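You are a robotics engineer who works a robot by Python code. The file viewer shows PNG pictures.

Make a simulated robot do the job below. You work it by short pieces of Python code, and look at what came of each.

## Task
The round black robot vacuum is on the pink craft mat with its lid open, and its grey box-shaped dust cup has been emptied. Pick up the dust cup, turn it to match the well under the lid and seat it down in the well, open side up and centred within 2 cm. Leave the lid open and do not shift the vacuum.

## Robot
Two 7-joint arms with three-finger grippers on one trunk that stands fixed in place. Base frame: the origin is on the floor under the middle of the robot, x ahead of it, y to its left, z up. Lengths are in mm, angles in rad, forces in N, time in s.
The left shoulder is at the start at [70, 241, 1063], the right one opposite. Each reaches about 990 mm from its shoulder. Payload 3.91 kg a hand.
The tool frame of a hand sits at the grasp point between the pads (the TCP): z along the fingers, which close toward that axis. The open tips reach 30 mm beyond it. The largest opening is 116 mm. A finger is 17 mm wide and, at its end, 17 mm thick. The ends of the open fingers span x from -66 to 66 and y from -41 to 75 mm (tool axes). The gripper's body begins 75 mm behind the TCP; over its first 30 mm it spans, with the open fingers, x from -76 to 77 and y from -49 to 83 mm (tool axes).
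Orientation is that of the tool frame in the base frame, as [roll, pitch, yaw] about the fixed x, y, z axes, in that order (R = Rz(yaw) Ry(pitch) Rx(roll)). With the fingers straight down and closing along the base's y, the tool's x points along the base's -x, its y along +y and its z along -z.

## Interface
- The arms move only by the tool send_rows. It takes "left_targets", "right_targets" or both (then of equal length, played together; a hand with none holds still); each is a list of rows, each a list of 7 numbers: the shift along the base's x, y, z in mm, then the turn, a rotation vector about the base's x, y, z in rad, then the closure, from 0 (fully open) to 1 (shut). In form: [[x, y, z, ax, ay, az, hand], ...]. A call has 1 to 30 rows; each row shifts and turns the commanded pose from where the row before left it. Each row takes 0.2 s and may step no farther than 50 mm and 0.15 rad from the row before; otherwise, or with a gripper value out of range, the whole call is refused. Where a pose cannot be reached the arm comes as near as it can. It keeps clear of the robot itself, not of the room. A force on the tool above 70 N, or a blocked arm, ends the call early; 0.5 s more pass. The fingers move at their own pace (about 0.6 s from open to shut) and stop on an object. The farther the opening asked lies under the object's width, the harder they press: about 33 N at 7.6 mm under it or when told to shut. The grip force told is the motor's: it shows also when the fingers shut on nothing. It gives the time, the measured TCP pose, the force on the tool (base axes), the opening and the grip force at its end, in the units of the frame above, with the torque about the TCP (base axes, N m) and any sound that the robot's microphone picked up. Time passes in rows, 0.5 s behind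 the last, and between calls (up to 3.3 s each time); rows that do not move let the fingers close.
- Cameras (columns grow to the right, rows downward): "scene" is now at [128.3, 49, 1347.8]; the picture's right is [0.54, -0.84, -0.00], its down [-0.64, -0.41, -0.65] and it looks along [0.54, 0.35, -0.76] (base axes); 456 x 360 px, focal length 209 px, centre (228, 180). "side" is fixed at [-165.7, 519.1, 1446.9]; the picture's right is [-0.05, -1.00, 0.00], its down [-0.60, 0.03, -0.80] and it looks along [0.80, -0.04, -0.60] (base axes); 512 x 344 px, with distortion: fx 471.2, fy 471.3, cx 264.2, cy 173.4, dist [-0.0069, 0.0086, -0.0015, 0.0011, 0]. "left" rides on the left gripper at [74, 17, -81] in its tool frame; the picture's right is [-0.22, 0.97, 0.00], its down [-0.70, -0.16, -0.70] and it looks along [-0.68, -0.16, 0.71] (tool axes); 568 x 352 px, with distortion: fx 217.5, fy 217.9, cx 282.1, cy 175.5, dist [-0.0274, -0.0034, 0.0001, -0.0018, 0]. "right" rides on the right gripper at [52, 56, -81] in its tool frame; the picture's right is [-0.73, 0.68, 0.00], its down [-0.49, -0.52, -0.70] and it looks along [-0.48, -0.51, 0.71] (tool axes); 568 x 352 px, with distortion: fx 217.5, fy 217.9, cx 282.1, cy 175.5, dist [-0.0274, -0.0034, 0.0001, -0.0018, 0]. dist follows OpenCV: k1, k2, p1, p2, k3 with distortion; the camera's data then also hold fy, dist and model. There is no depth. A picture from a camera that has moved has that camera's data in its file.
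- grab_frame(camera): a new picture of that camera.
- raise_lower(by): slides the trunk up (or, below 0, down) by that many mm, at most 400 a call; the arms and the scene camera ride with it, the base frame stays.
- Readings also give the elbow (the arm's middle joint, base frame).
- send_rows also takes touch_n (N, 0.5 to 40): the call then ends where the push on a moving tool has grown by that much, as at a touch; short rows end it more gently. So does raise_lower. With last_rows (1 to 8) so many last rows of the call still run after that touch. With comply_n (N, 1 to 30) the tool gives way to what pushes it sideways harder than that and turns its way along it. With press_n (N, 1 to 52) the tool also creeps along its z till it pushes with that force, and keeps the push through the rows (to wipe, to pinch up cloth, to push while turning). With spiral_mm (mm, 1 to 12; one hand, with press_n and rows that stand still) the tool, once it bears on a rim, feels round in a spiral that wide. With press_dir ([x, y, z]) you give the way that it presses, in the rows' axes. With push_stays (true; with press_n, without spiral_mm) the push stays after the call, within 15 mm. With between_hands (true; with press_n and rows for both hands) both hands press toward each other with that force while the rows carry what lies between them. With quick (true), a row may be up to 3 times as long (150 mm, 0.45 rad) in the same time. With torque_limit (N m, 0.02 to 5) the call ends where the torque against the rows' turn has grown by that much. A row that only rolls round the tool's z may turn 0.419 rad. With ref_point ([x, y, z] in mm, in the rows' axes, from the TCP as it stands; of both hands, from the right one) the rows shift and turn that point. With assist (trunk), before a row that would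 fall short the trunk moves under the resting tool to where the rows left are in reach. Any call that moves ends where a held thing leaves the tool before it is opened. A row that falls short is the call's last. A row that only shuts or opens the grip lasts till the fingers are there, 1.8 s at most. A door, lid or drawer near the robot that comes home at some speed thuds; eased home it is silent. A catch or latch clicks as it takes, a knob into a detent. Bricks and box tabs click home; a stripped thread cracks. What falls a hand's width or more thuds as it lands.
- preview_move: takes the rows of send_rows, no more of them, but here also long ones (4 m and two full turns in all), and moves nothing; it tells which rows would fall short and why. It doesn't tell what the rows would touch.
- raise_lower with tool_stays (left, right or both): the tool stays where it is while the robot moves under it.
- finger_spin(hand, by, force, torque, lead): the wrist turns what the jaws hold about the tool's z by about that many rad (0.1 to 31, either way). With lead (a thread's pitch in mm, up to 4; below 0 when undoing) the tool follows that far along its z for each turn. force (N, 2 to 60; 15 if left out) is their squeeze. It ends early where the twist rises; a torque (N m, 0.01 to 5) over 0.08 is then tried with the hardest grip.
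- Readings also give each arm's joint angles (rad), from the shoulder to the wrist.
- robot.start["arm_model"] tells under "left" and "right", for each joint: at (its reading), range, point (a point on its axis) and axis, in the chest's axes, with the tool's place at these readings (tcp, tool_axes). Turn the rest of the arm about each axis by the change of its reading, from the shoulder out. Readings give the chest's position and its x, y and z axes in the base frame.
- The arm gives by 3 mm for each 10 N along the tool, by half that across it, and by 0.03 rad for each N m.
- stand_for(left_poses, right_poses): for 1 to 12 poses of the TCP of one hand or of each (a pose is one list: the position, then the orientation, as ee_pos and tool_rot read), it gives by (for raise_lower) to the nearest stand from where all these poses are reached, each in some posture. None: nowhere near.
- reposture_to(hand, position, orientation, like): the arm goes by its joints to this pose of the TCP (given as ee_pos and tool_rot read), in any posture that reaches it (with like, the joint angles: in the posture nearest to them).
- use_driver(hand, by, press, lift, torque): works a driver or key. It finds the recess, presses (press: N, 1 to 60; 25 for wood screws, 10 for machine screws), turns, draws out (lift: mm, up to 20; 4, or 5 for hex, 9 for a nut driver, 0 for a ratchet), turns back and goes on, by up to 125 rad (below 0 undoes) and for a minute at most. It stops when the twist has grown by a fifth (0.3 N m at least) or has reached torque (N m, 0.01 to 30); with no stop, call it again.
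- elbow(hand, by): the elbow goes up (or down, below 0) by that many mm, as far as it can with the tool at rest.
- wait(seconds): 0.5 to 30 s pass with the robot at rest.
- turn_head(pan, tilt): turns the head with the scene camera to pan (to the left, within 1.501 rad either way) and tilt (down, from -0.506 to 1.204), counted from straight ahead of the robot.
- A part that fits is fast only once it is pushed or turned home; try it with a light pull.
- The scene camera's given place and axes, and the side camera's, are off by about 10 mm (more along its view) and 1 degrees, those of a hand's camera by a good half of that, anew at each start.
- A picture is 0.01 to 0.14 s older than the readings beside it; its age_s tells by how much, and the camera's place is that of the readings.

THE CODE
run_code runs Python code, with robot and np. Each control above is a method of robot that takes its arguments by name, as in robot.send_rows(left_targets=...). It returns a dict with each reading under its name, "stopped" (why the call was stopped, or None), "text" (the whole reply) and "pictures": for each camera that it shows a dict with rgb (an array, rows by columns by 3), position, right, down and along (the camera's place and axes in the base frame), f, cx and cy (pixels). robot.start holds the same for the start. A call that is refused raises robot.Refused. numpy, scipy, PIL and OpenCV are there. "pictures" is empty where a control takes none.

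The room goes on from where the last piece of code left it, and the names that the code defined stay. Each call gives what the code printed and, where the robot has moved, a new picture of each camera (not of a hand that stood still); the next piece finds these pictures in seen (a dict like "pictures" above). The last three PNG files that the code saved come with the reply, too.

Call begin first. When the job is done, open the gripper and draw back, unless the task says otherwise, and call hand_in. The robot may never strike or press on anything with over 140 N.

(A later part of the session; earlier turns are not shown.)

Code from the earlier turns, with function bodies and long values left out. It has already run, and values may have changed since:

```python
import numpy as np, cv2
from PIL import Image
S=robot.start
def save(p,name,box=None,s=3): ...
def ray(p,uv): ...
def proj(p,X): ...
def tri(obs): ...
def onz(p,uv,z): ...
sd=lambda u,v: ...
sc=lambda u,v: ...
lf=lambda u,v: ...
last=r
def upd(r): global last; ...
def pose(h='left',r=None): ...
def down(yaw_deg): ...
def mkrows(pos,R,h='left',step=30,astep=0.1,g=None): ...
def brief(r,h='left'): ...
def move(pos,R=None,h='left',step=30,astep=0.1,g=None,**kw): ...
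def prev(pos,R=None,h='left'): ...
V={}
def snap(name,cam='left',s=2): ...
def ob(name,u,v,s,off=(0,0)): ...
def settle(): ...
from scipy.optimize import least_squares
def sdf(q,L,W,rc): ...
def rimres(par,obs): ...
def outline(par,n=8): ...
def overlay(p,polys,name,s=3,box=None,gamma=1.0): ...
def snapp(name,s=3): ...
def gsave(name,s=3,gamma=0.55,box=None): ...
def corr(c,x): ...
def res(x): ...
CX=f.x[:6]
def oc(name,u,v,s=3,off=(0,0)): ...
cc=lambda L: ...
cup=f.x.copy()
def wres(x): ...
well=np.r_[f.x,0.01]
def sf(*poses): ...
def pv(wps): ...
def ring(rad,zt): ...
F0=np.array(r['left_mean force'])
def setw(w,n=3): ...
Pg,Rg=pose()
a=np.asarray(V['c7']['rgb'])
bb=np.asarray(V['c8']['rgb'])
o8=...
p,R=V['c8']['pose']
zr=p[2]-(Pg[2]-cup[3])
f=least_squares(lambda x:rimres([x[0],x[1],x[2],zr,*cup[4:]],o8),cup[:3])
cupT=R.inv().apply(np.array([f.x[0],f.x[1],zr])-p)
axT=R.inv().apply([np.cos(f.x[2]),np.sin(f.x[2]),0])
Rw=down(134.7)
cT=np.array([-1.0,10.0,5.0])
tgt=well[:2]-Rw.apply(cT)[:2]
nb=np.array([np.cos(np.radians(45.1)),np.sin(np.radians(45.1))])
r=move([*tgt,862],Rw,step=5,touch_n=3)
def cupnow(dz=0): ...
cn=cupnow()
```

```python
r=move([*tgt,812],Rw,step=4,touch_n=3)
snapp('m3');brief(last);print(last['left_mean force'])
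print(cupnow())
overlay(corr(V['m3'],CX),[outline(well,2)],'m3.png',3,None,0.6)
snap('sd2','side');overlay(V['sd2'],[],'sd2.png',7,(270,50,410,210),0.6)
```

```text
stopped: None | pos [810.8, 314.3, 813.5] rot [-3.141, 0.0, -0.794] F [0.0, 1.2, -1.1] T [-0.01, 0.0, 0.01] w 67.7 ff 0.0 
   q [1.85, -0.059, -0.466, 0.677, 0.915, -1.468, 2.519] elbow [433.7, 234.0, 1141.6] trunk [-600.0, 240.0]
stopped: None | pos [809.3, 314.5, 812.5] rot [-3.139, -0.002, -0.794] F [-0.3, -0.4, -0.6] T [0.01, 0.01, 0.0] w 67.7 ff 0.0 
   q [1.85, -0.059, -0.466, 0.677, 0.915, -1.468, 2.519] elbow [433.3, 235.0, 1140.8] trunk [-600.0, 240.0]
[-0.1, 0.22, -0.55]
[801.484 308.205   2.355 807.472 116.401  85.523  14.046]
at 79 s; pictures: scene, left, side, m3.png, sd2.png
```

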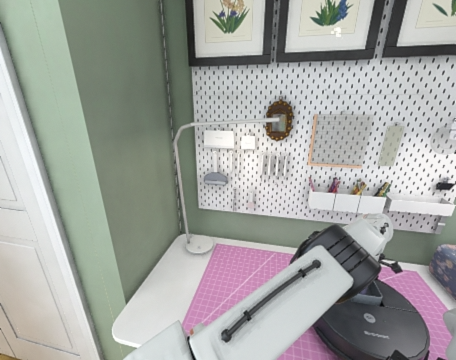

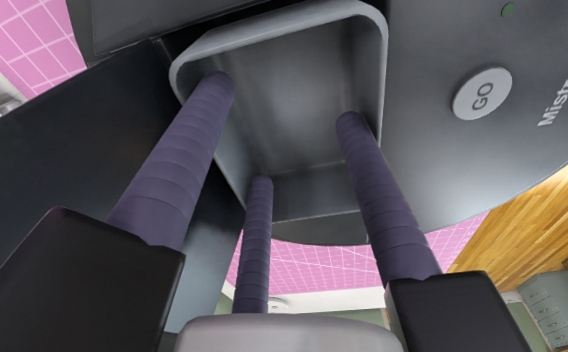

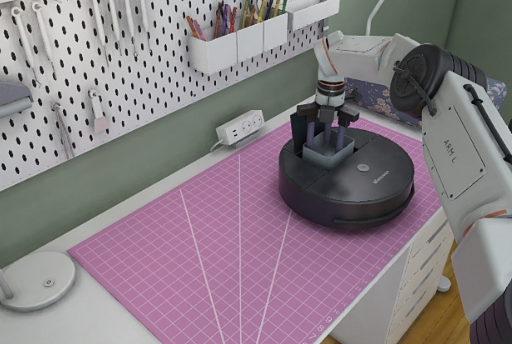

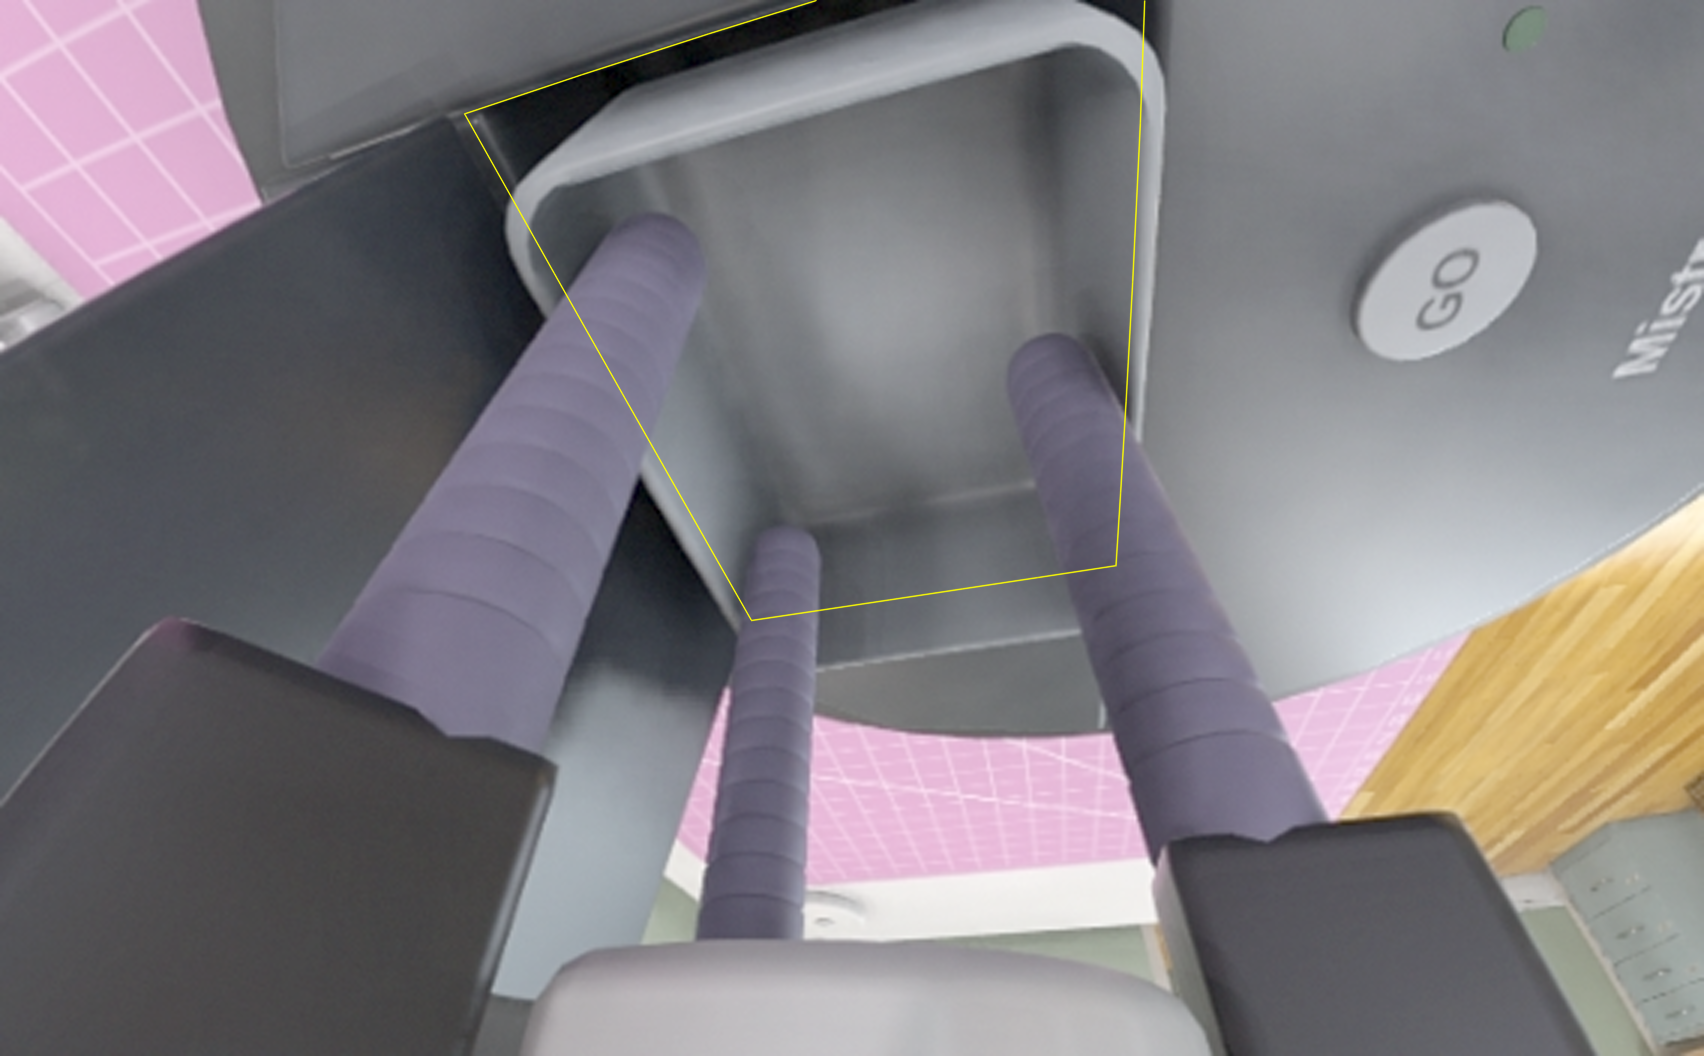

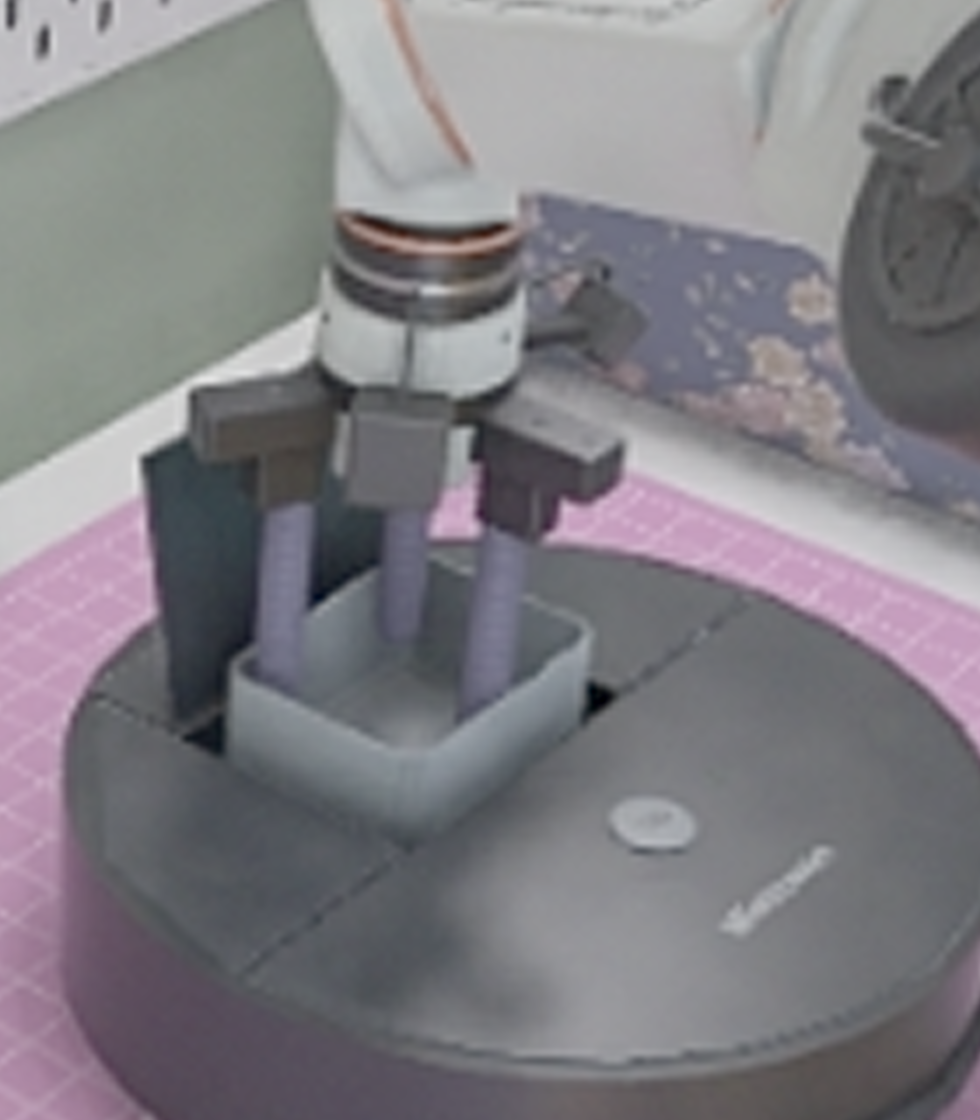

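```python
r=move([*tgt,792],Rw,step=3,touch_n=3)
if not r['stopped']:
    r=move([*tgt,772],Rw,step=1.0,touch_n=3)
r=upd(robot.wait(seconds=1));print(r['left_mean force'])
snapp('m4');brief(last)
print(cupnow())
overlay(corr(V['m4'],CX),[outline(well,2)],'m4.png',3,None,0.6)
snap('sd2','side');overlay(V['sd2'],[],'sd2.png',7,(270,50,410,210),0.6)
```

```text
stopped: None | pos [812.1, 314.1, 791.8] rot [3.141, 0.002, -0.787] F [0.2, 0.3, -0.1] T [0.01, -0.01, 0.02] w 67.7 ff 0.0 
   q [1.808, -0.051, -0.464, 0.642, 0.911, -1.459, 2.531] elbow [437.8, 236.8, 1124.4] trunk [-600.0, 240.0]
stopped: stopped in row 18 (left hand): the force on the tool changed by as much as was asked; the commanded pose now lies on the row's line, as far along as the tool got | pos [810.3, 313.0, 775.7] rot [3.14, 0.002, -0.787] F [0.5, 0.0, 1.4] T [-0.06, 0.08, 0.0] w 67.7 ff 0.0 
   q [1.784, -0.047, -0.461, 0.635, 0.906, -1.44, 2.525] elbow [436.5, 237.5, 1116.7] trunk [-602.0, 238.0]
[0.45, 0.08, 1.3]
stopped: None | pos [810.3, 313.0, 775.7] rot [3.14, 0.002, -0.787] F [-0.5, -0.3, 0.4] T [-0.03, 0.07, 0.01] w 67.7 ff 0.1 
   q [1.784, -0.047, -0.461, 0.635, 0.906, -1.438, 2.525] elbow [436.5, 237.5, 1116.7] trunk [-602.0, 238.0]
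[802.499 306.65    2.362 770.718 116.401  85.523  14.046]
at 86 s; pictures: scene, left, side, m4.png, sd2.png
```

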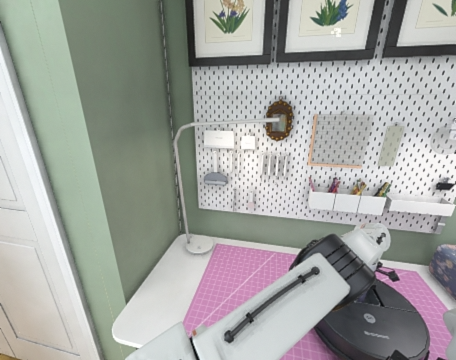

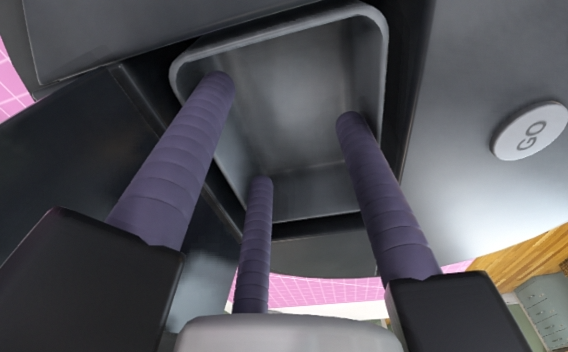

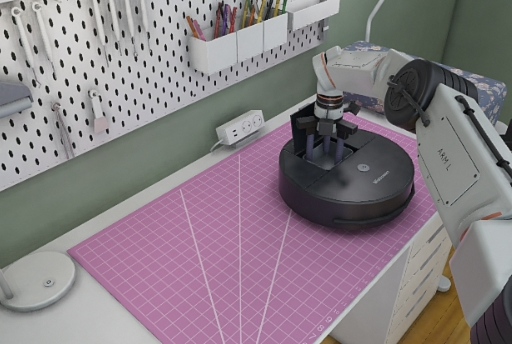

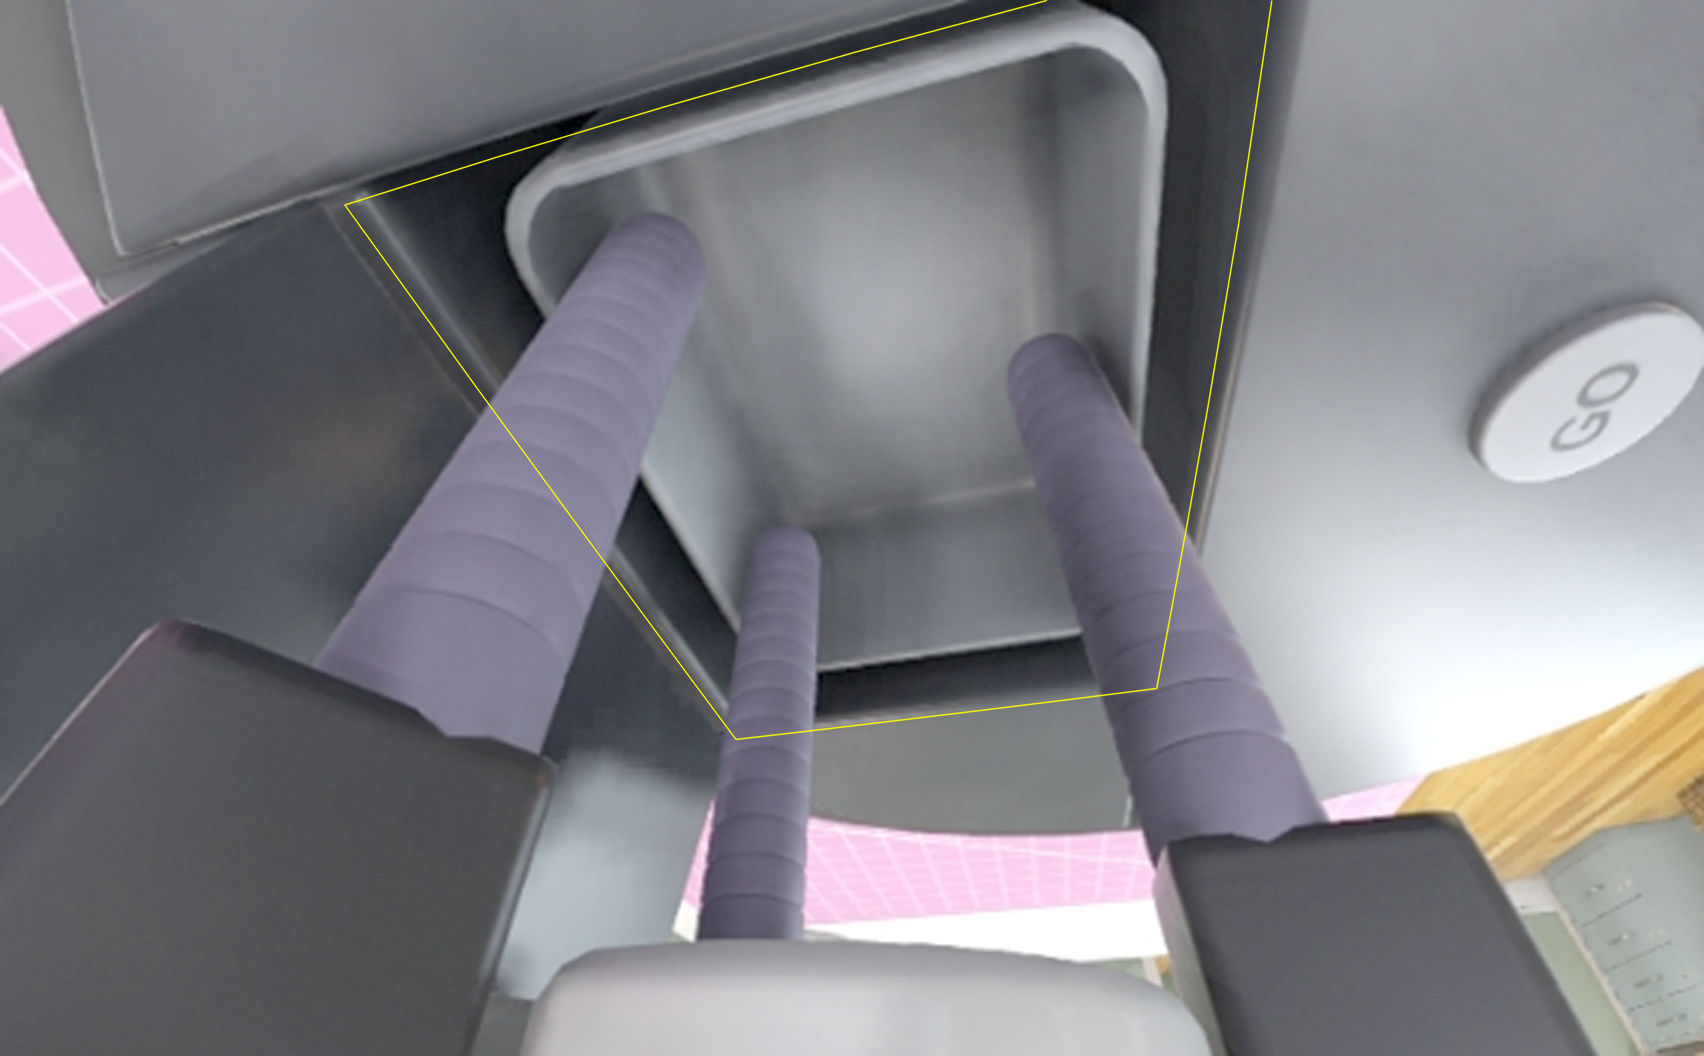

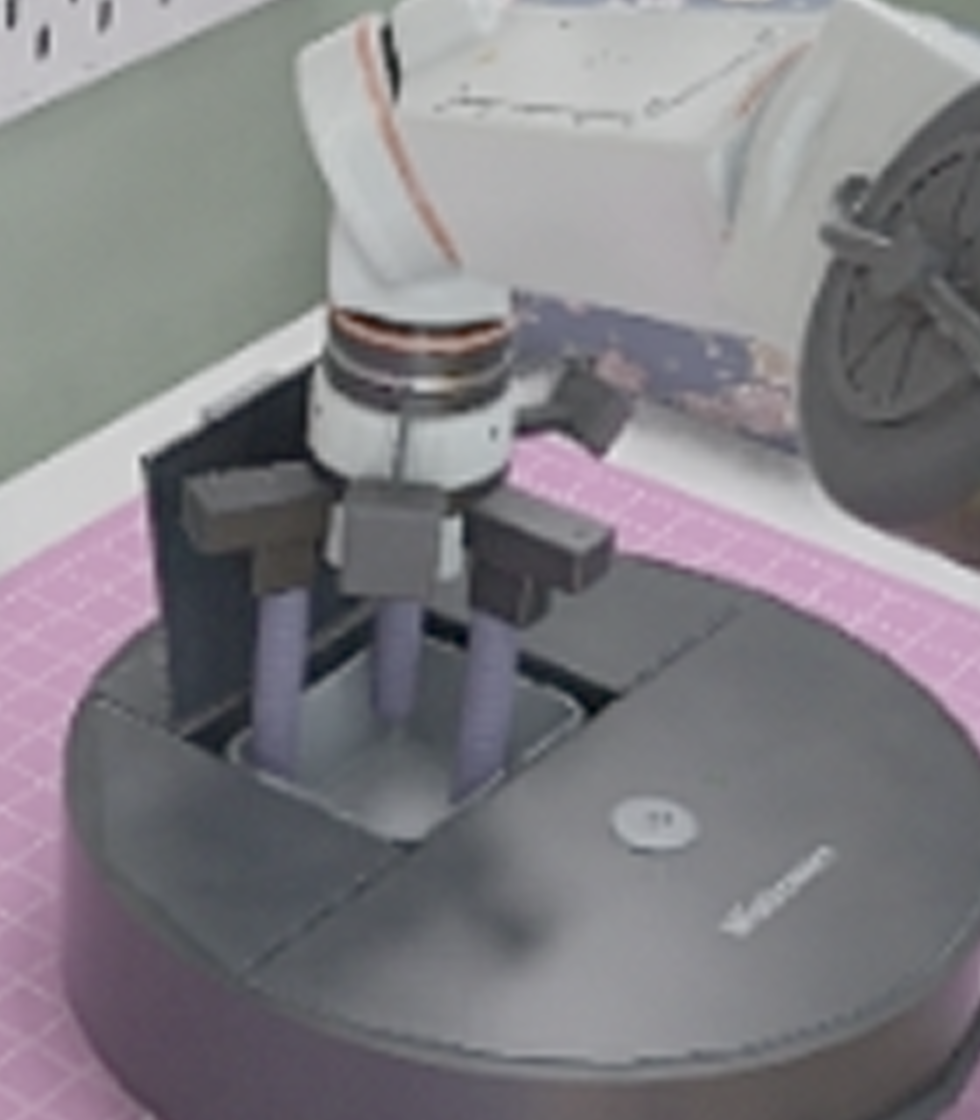

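```python
r=setw(62);r=setw(42)
snapp('m5')
p,R=pose()
r=move([p[0]-1,p[1]-1,850],Rw,step=5,touch_n=4)
if not r['stopped']:
    r=move([785,290,890],Rw,step=10)
snapp('m6');brief(last)
overlay(corr(V['m6'],CX),[outline(well,2)],'m6.png',3,None,0.6)
snap('sd2','side');overlay(V['sd2'],[],'sd2.png',7,(270,50,410,210),0.6)
```

```text
ask 62 stopped: None | pos [810.0, 313.2, 775.2] rot [-3.141, 0.005, -0.792] F [-0.4, 0.3, -0.9] T [0.0, 0.04, 0.0] w 61.8 ff 0.1 
   q [1.785, -0.051, -0.461, 0.639, 0.902, -1.436, 2.52] elbow [434.2, 239.2, 1113.9] trunk [-602.0, 238.0]
ask 42 stopped: None | pos [810.8, 313.5, 775.7] rot [-3.141, 0.005, -0.792] F [0.5, 0.2, 0.0] T [0.02, 0.02, 0.0] w 42.1 ff 0.1 
   q [1.782, -0.047, -0.461, 0.628, 0.902, -1.445, 2.525] elbow [436.1, 239.0, 1114.2] trunk [-602.0, 238.0]
stopped: None | pos [807.4, 312.6, 850.7] rot [-3.14, -0.003, -0.793] F [-0.6, 0.8, 0.3] T [0.02, -0.02, 0.05] w 42.1 ff 0.0 
   q [1.916, -0.058, -0.442, 0.7, 0.899, -1.517, 2.548] elbow [428.8, 237.4, 1163.1] trunk [-602.0, 238.0]
stopped: None | pos [786.0, 289.5, 890.4] rot [-3.14, -0.001, -0.793] F [0.9, 0.1, -0.2] T [-0.03, 0.03, 0.0] w 42.1 ff 0.0 
   q [2.061, -0.127, -0.429, 0.89, 0.892, -1.482, 2.522] elbow [407.6, 208.5, 1213.7] trunk [-602.0, 238.0]
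stopped: None | pos [785.9, 289.5, 890.5] rot [-3.14, -0.001, -0.793] F [0.6, -0.5, 0.1] T [-0.01, 0.04, -0.03] w 42.1 ff 0.0 
   q [2.061, -0.127, -0.429, 0.89, 0.894, -1.484, 2.522] elbow [407.6, 208.5, 1213.7] trunk [-602.0, 238.0]
at 96 s; pictures: scene, left, side, m5.png, m6.png, sd2.png
```

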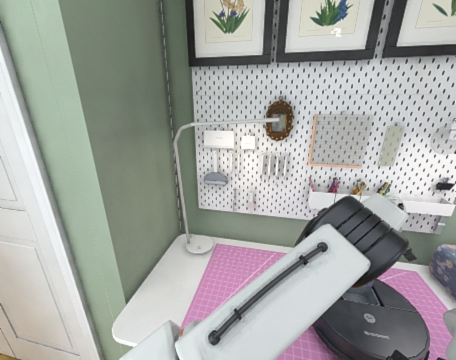

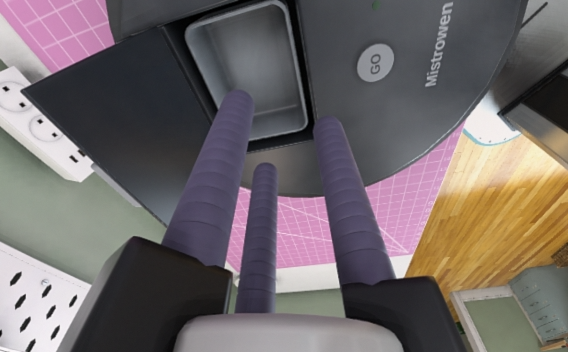

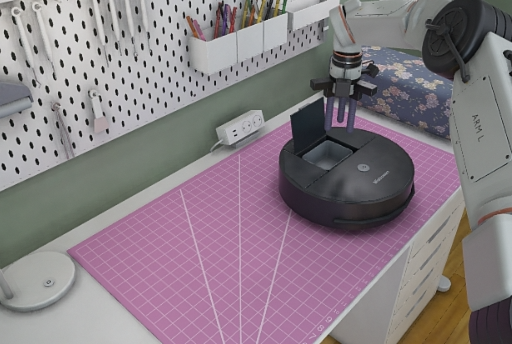

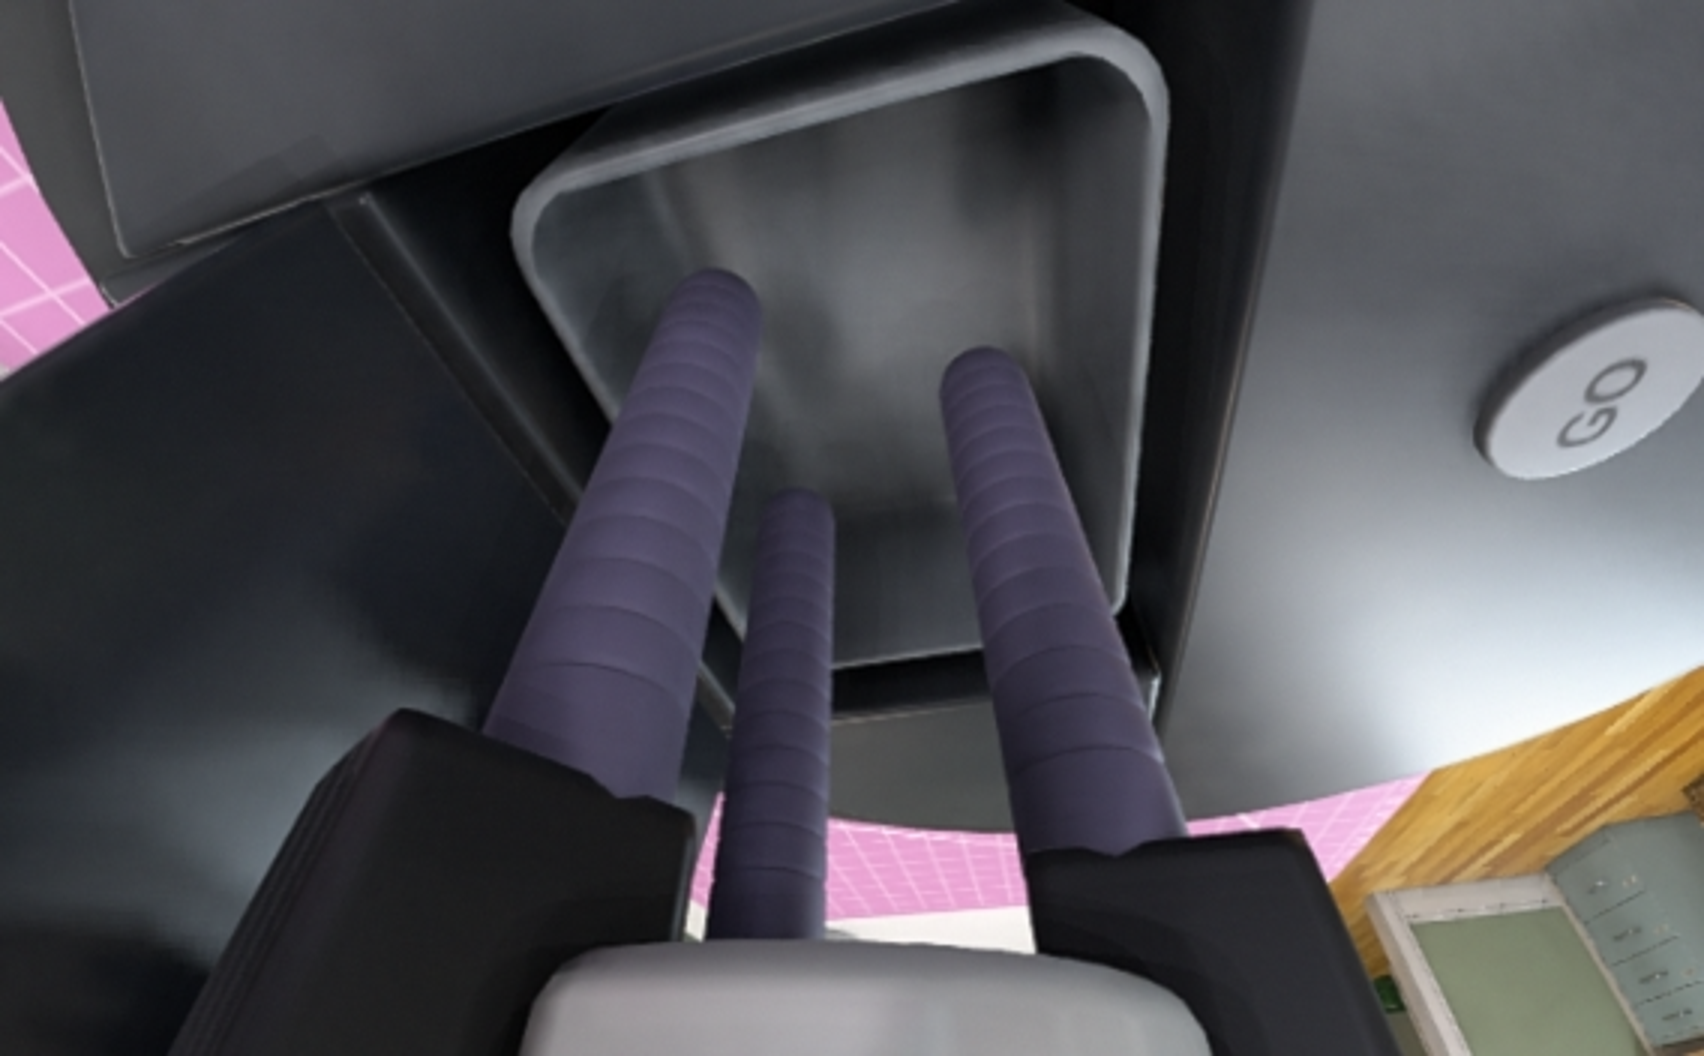

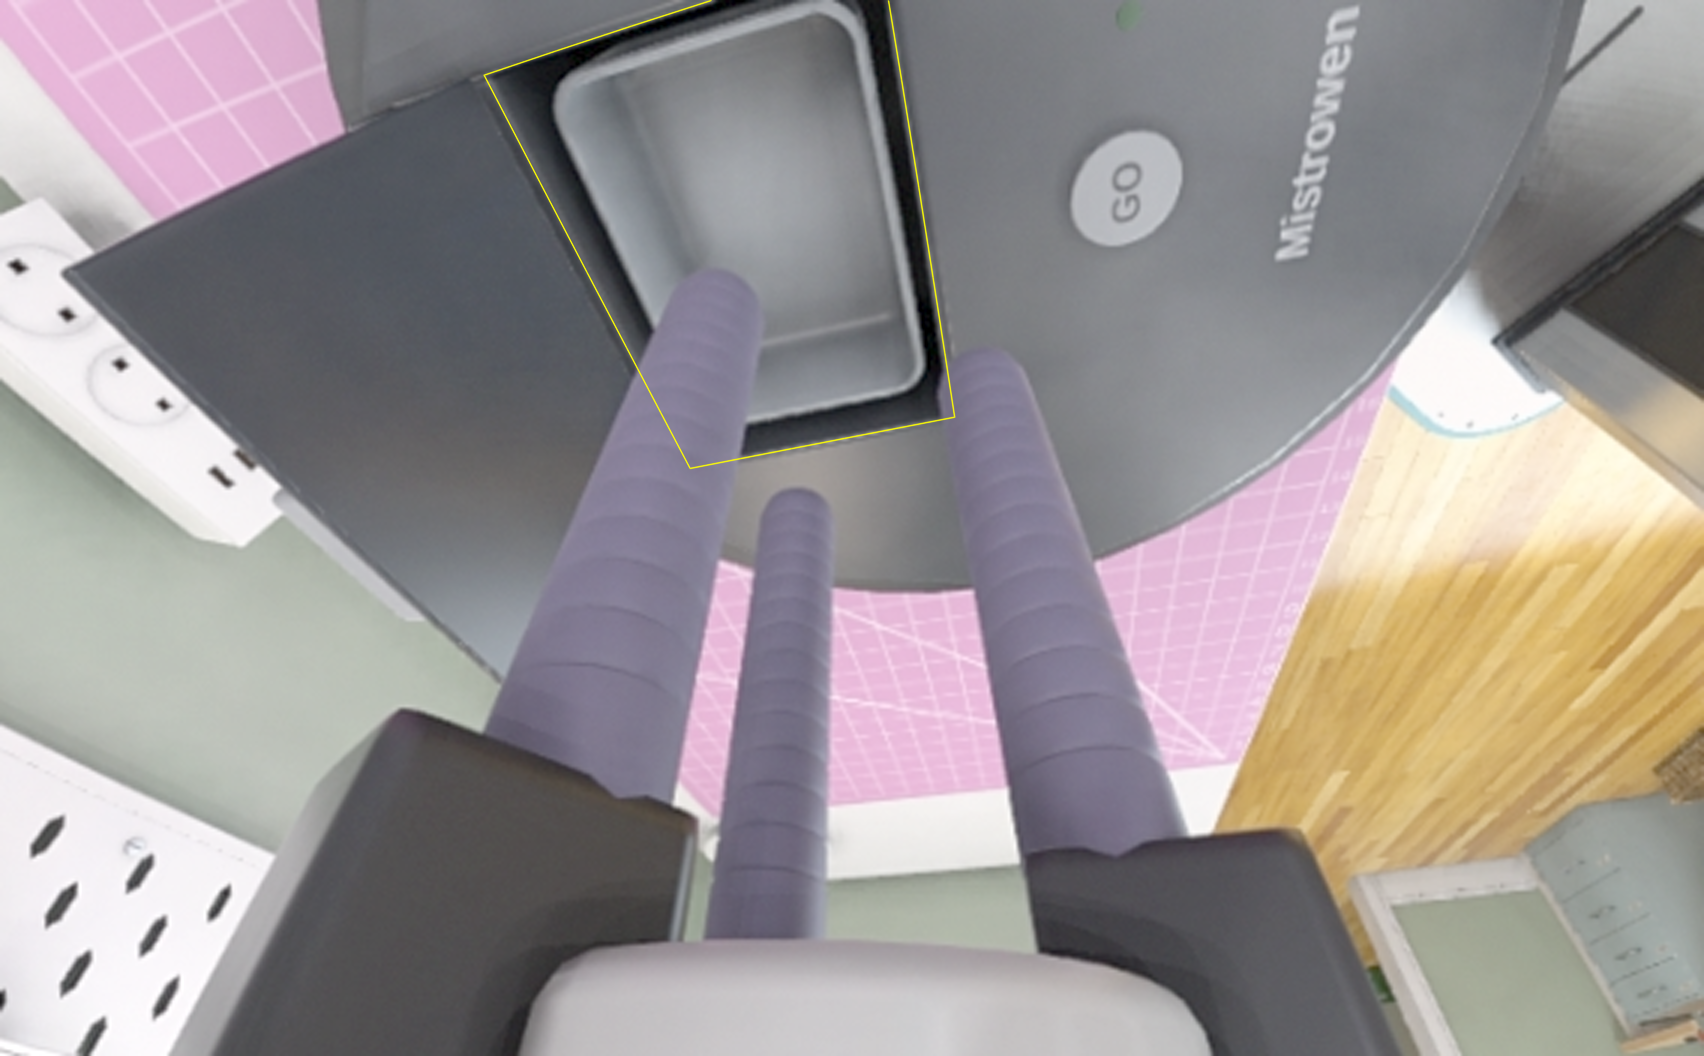

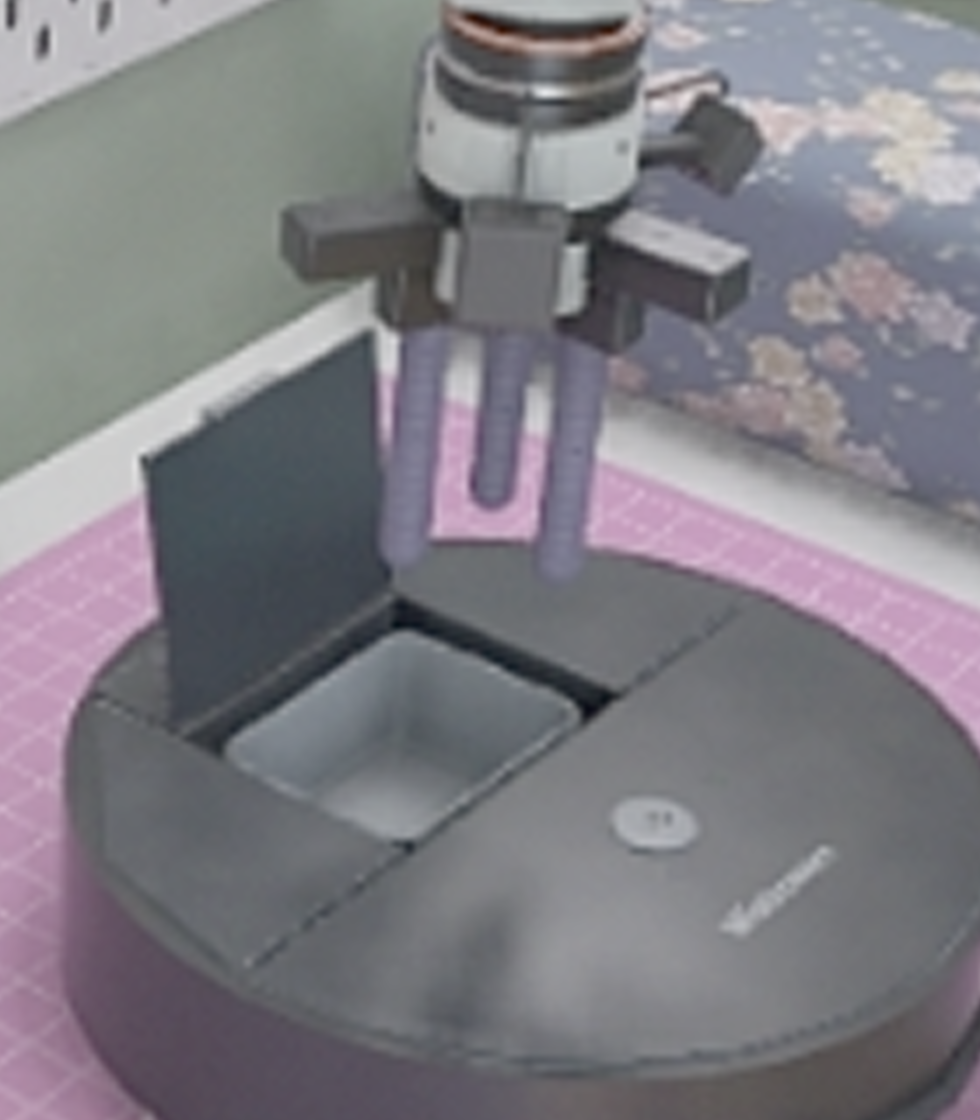

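```python
o9=[oc('m6',*a) for a in [(553,108),(590,205),(645,318),(755,424),(830,408),(900,392),(925,362),(907,240),(885,120),(866,25)]]
f=least_squares(lambda x:rimres([x[0],x[1],x[2],772,118,88,13],o9),[802,307,-0.78])
print('offset from well centre',f.x[:2]-well[:2],'angle diff deg',np.degrees(f.x[2]-well[2]),f.fun.round(1))
r=move([700,300,935],down(110),step=20)
r=move([520,500,950],down(10),step=25,g=0.0)
r=upd(robot.turn_head(pan=0.574,tilt=0.862))
r=upd(robot.wait(seconds=2));brief(r)
snap('fin','side')
a=np.asarray(S['pictures']['side']['rgb']);bb=np.asarray(V['fin']['rgb'])
crop=lambda im:cv2.resize((255*(im[80:245,265:430]/255.)**0.6).astype(np.uint8),None,fx=3,fy=3,interpolation=cv2.INTER_CUBIC)
Image.fromarray(np.hstack([crop(a),crop(bb),crop((a.astype(float)+bb)/2)])).save('fin.png')
```

```text
offset from well centre [ 0.301 -0.466] angle diff deg -0.13268541367692166 [ 0.2  1.   0.9  0.6  0.2 -0.5 -0.1  0.8  0.6  0.9]
stopped: None | pos [700.7, 300.7, 935.8] rot [3.139, -0.001, -1.214] F [0.0, -0.2, -0.1] T [-0.01, 0.02, -0.01] w 42.1 ff 0.1 
   q [2.361, -0.185, -0.389, 1.335, 0.82, -1.339, 1.944] elbow [348.2, 184.7, 1301.9] trunk [-602.0, 238.0]
stopped: None | pos [519.5, 501.7, 948.0] rot [-3.136, 0.0, -2.973] F [0.2, -0.2, 0.4] T [-0.06, 0.01, -0.02] w 116.0 ff 0.0 
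   q [2.812, 0.316, -0.414, 1.791, 0.12, -1.082, 0.07] elbow [213.3, 369.5, 1383.5] trunk [-602.0, 238.0]
stopped: None | pos [519.4, 501.8, 948.1] rot [-3.137, -0.001, -2.971] F [-0.3, 0.5, -0.4] T [0.01, 0.02, 0.01] w 116.0 ff 0.1 
   q [2.812, 0.316, -0.414, 1.789, 0.12, -1.082, 0.072] elbow [213.3, 369.5, 1383.5] trunk [-602.0, 238.0]
at 105 s; pictures: scene, left, side, fin.png
```

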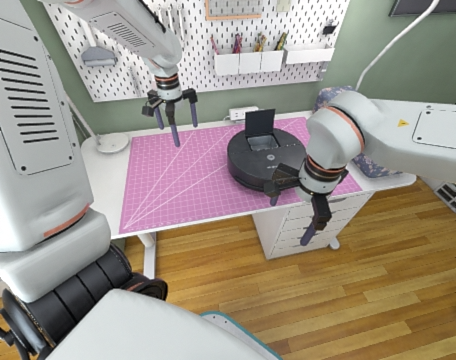

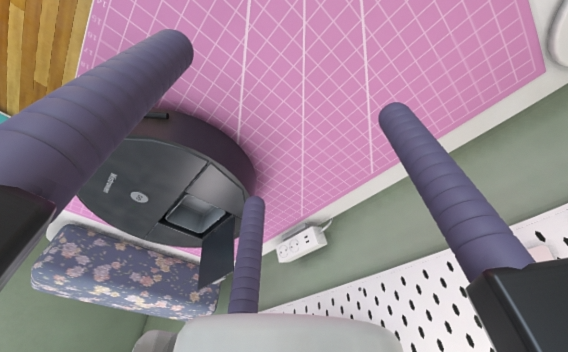

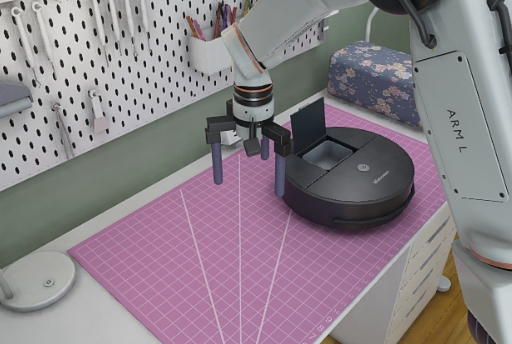

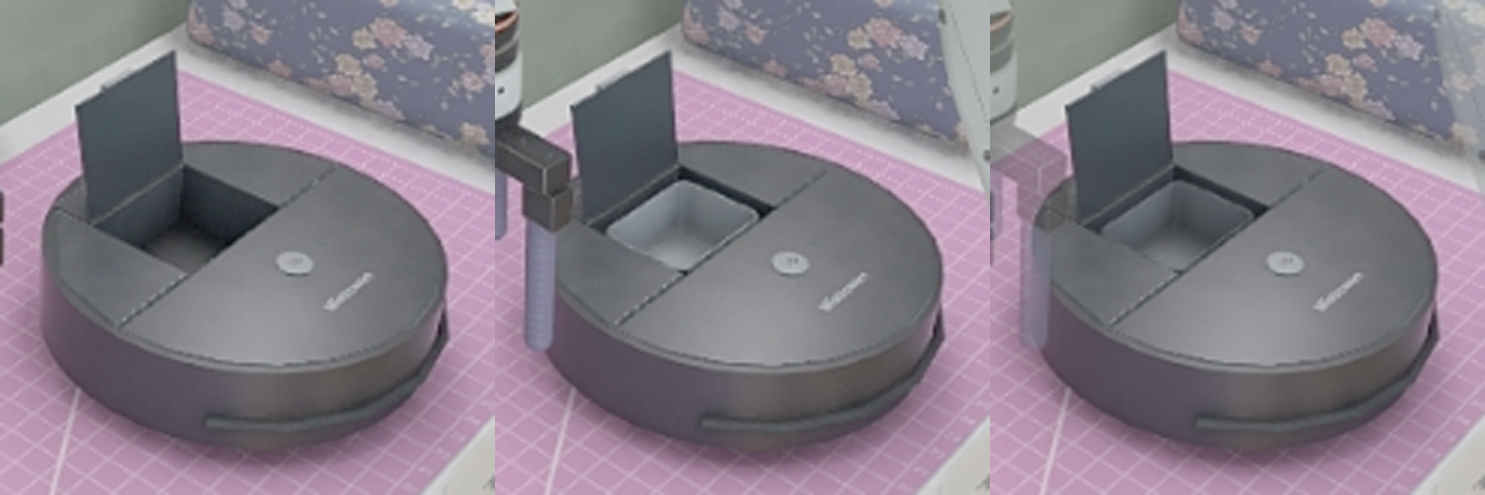

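Request:
hand_in()

```text
Handed in.
```

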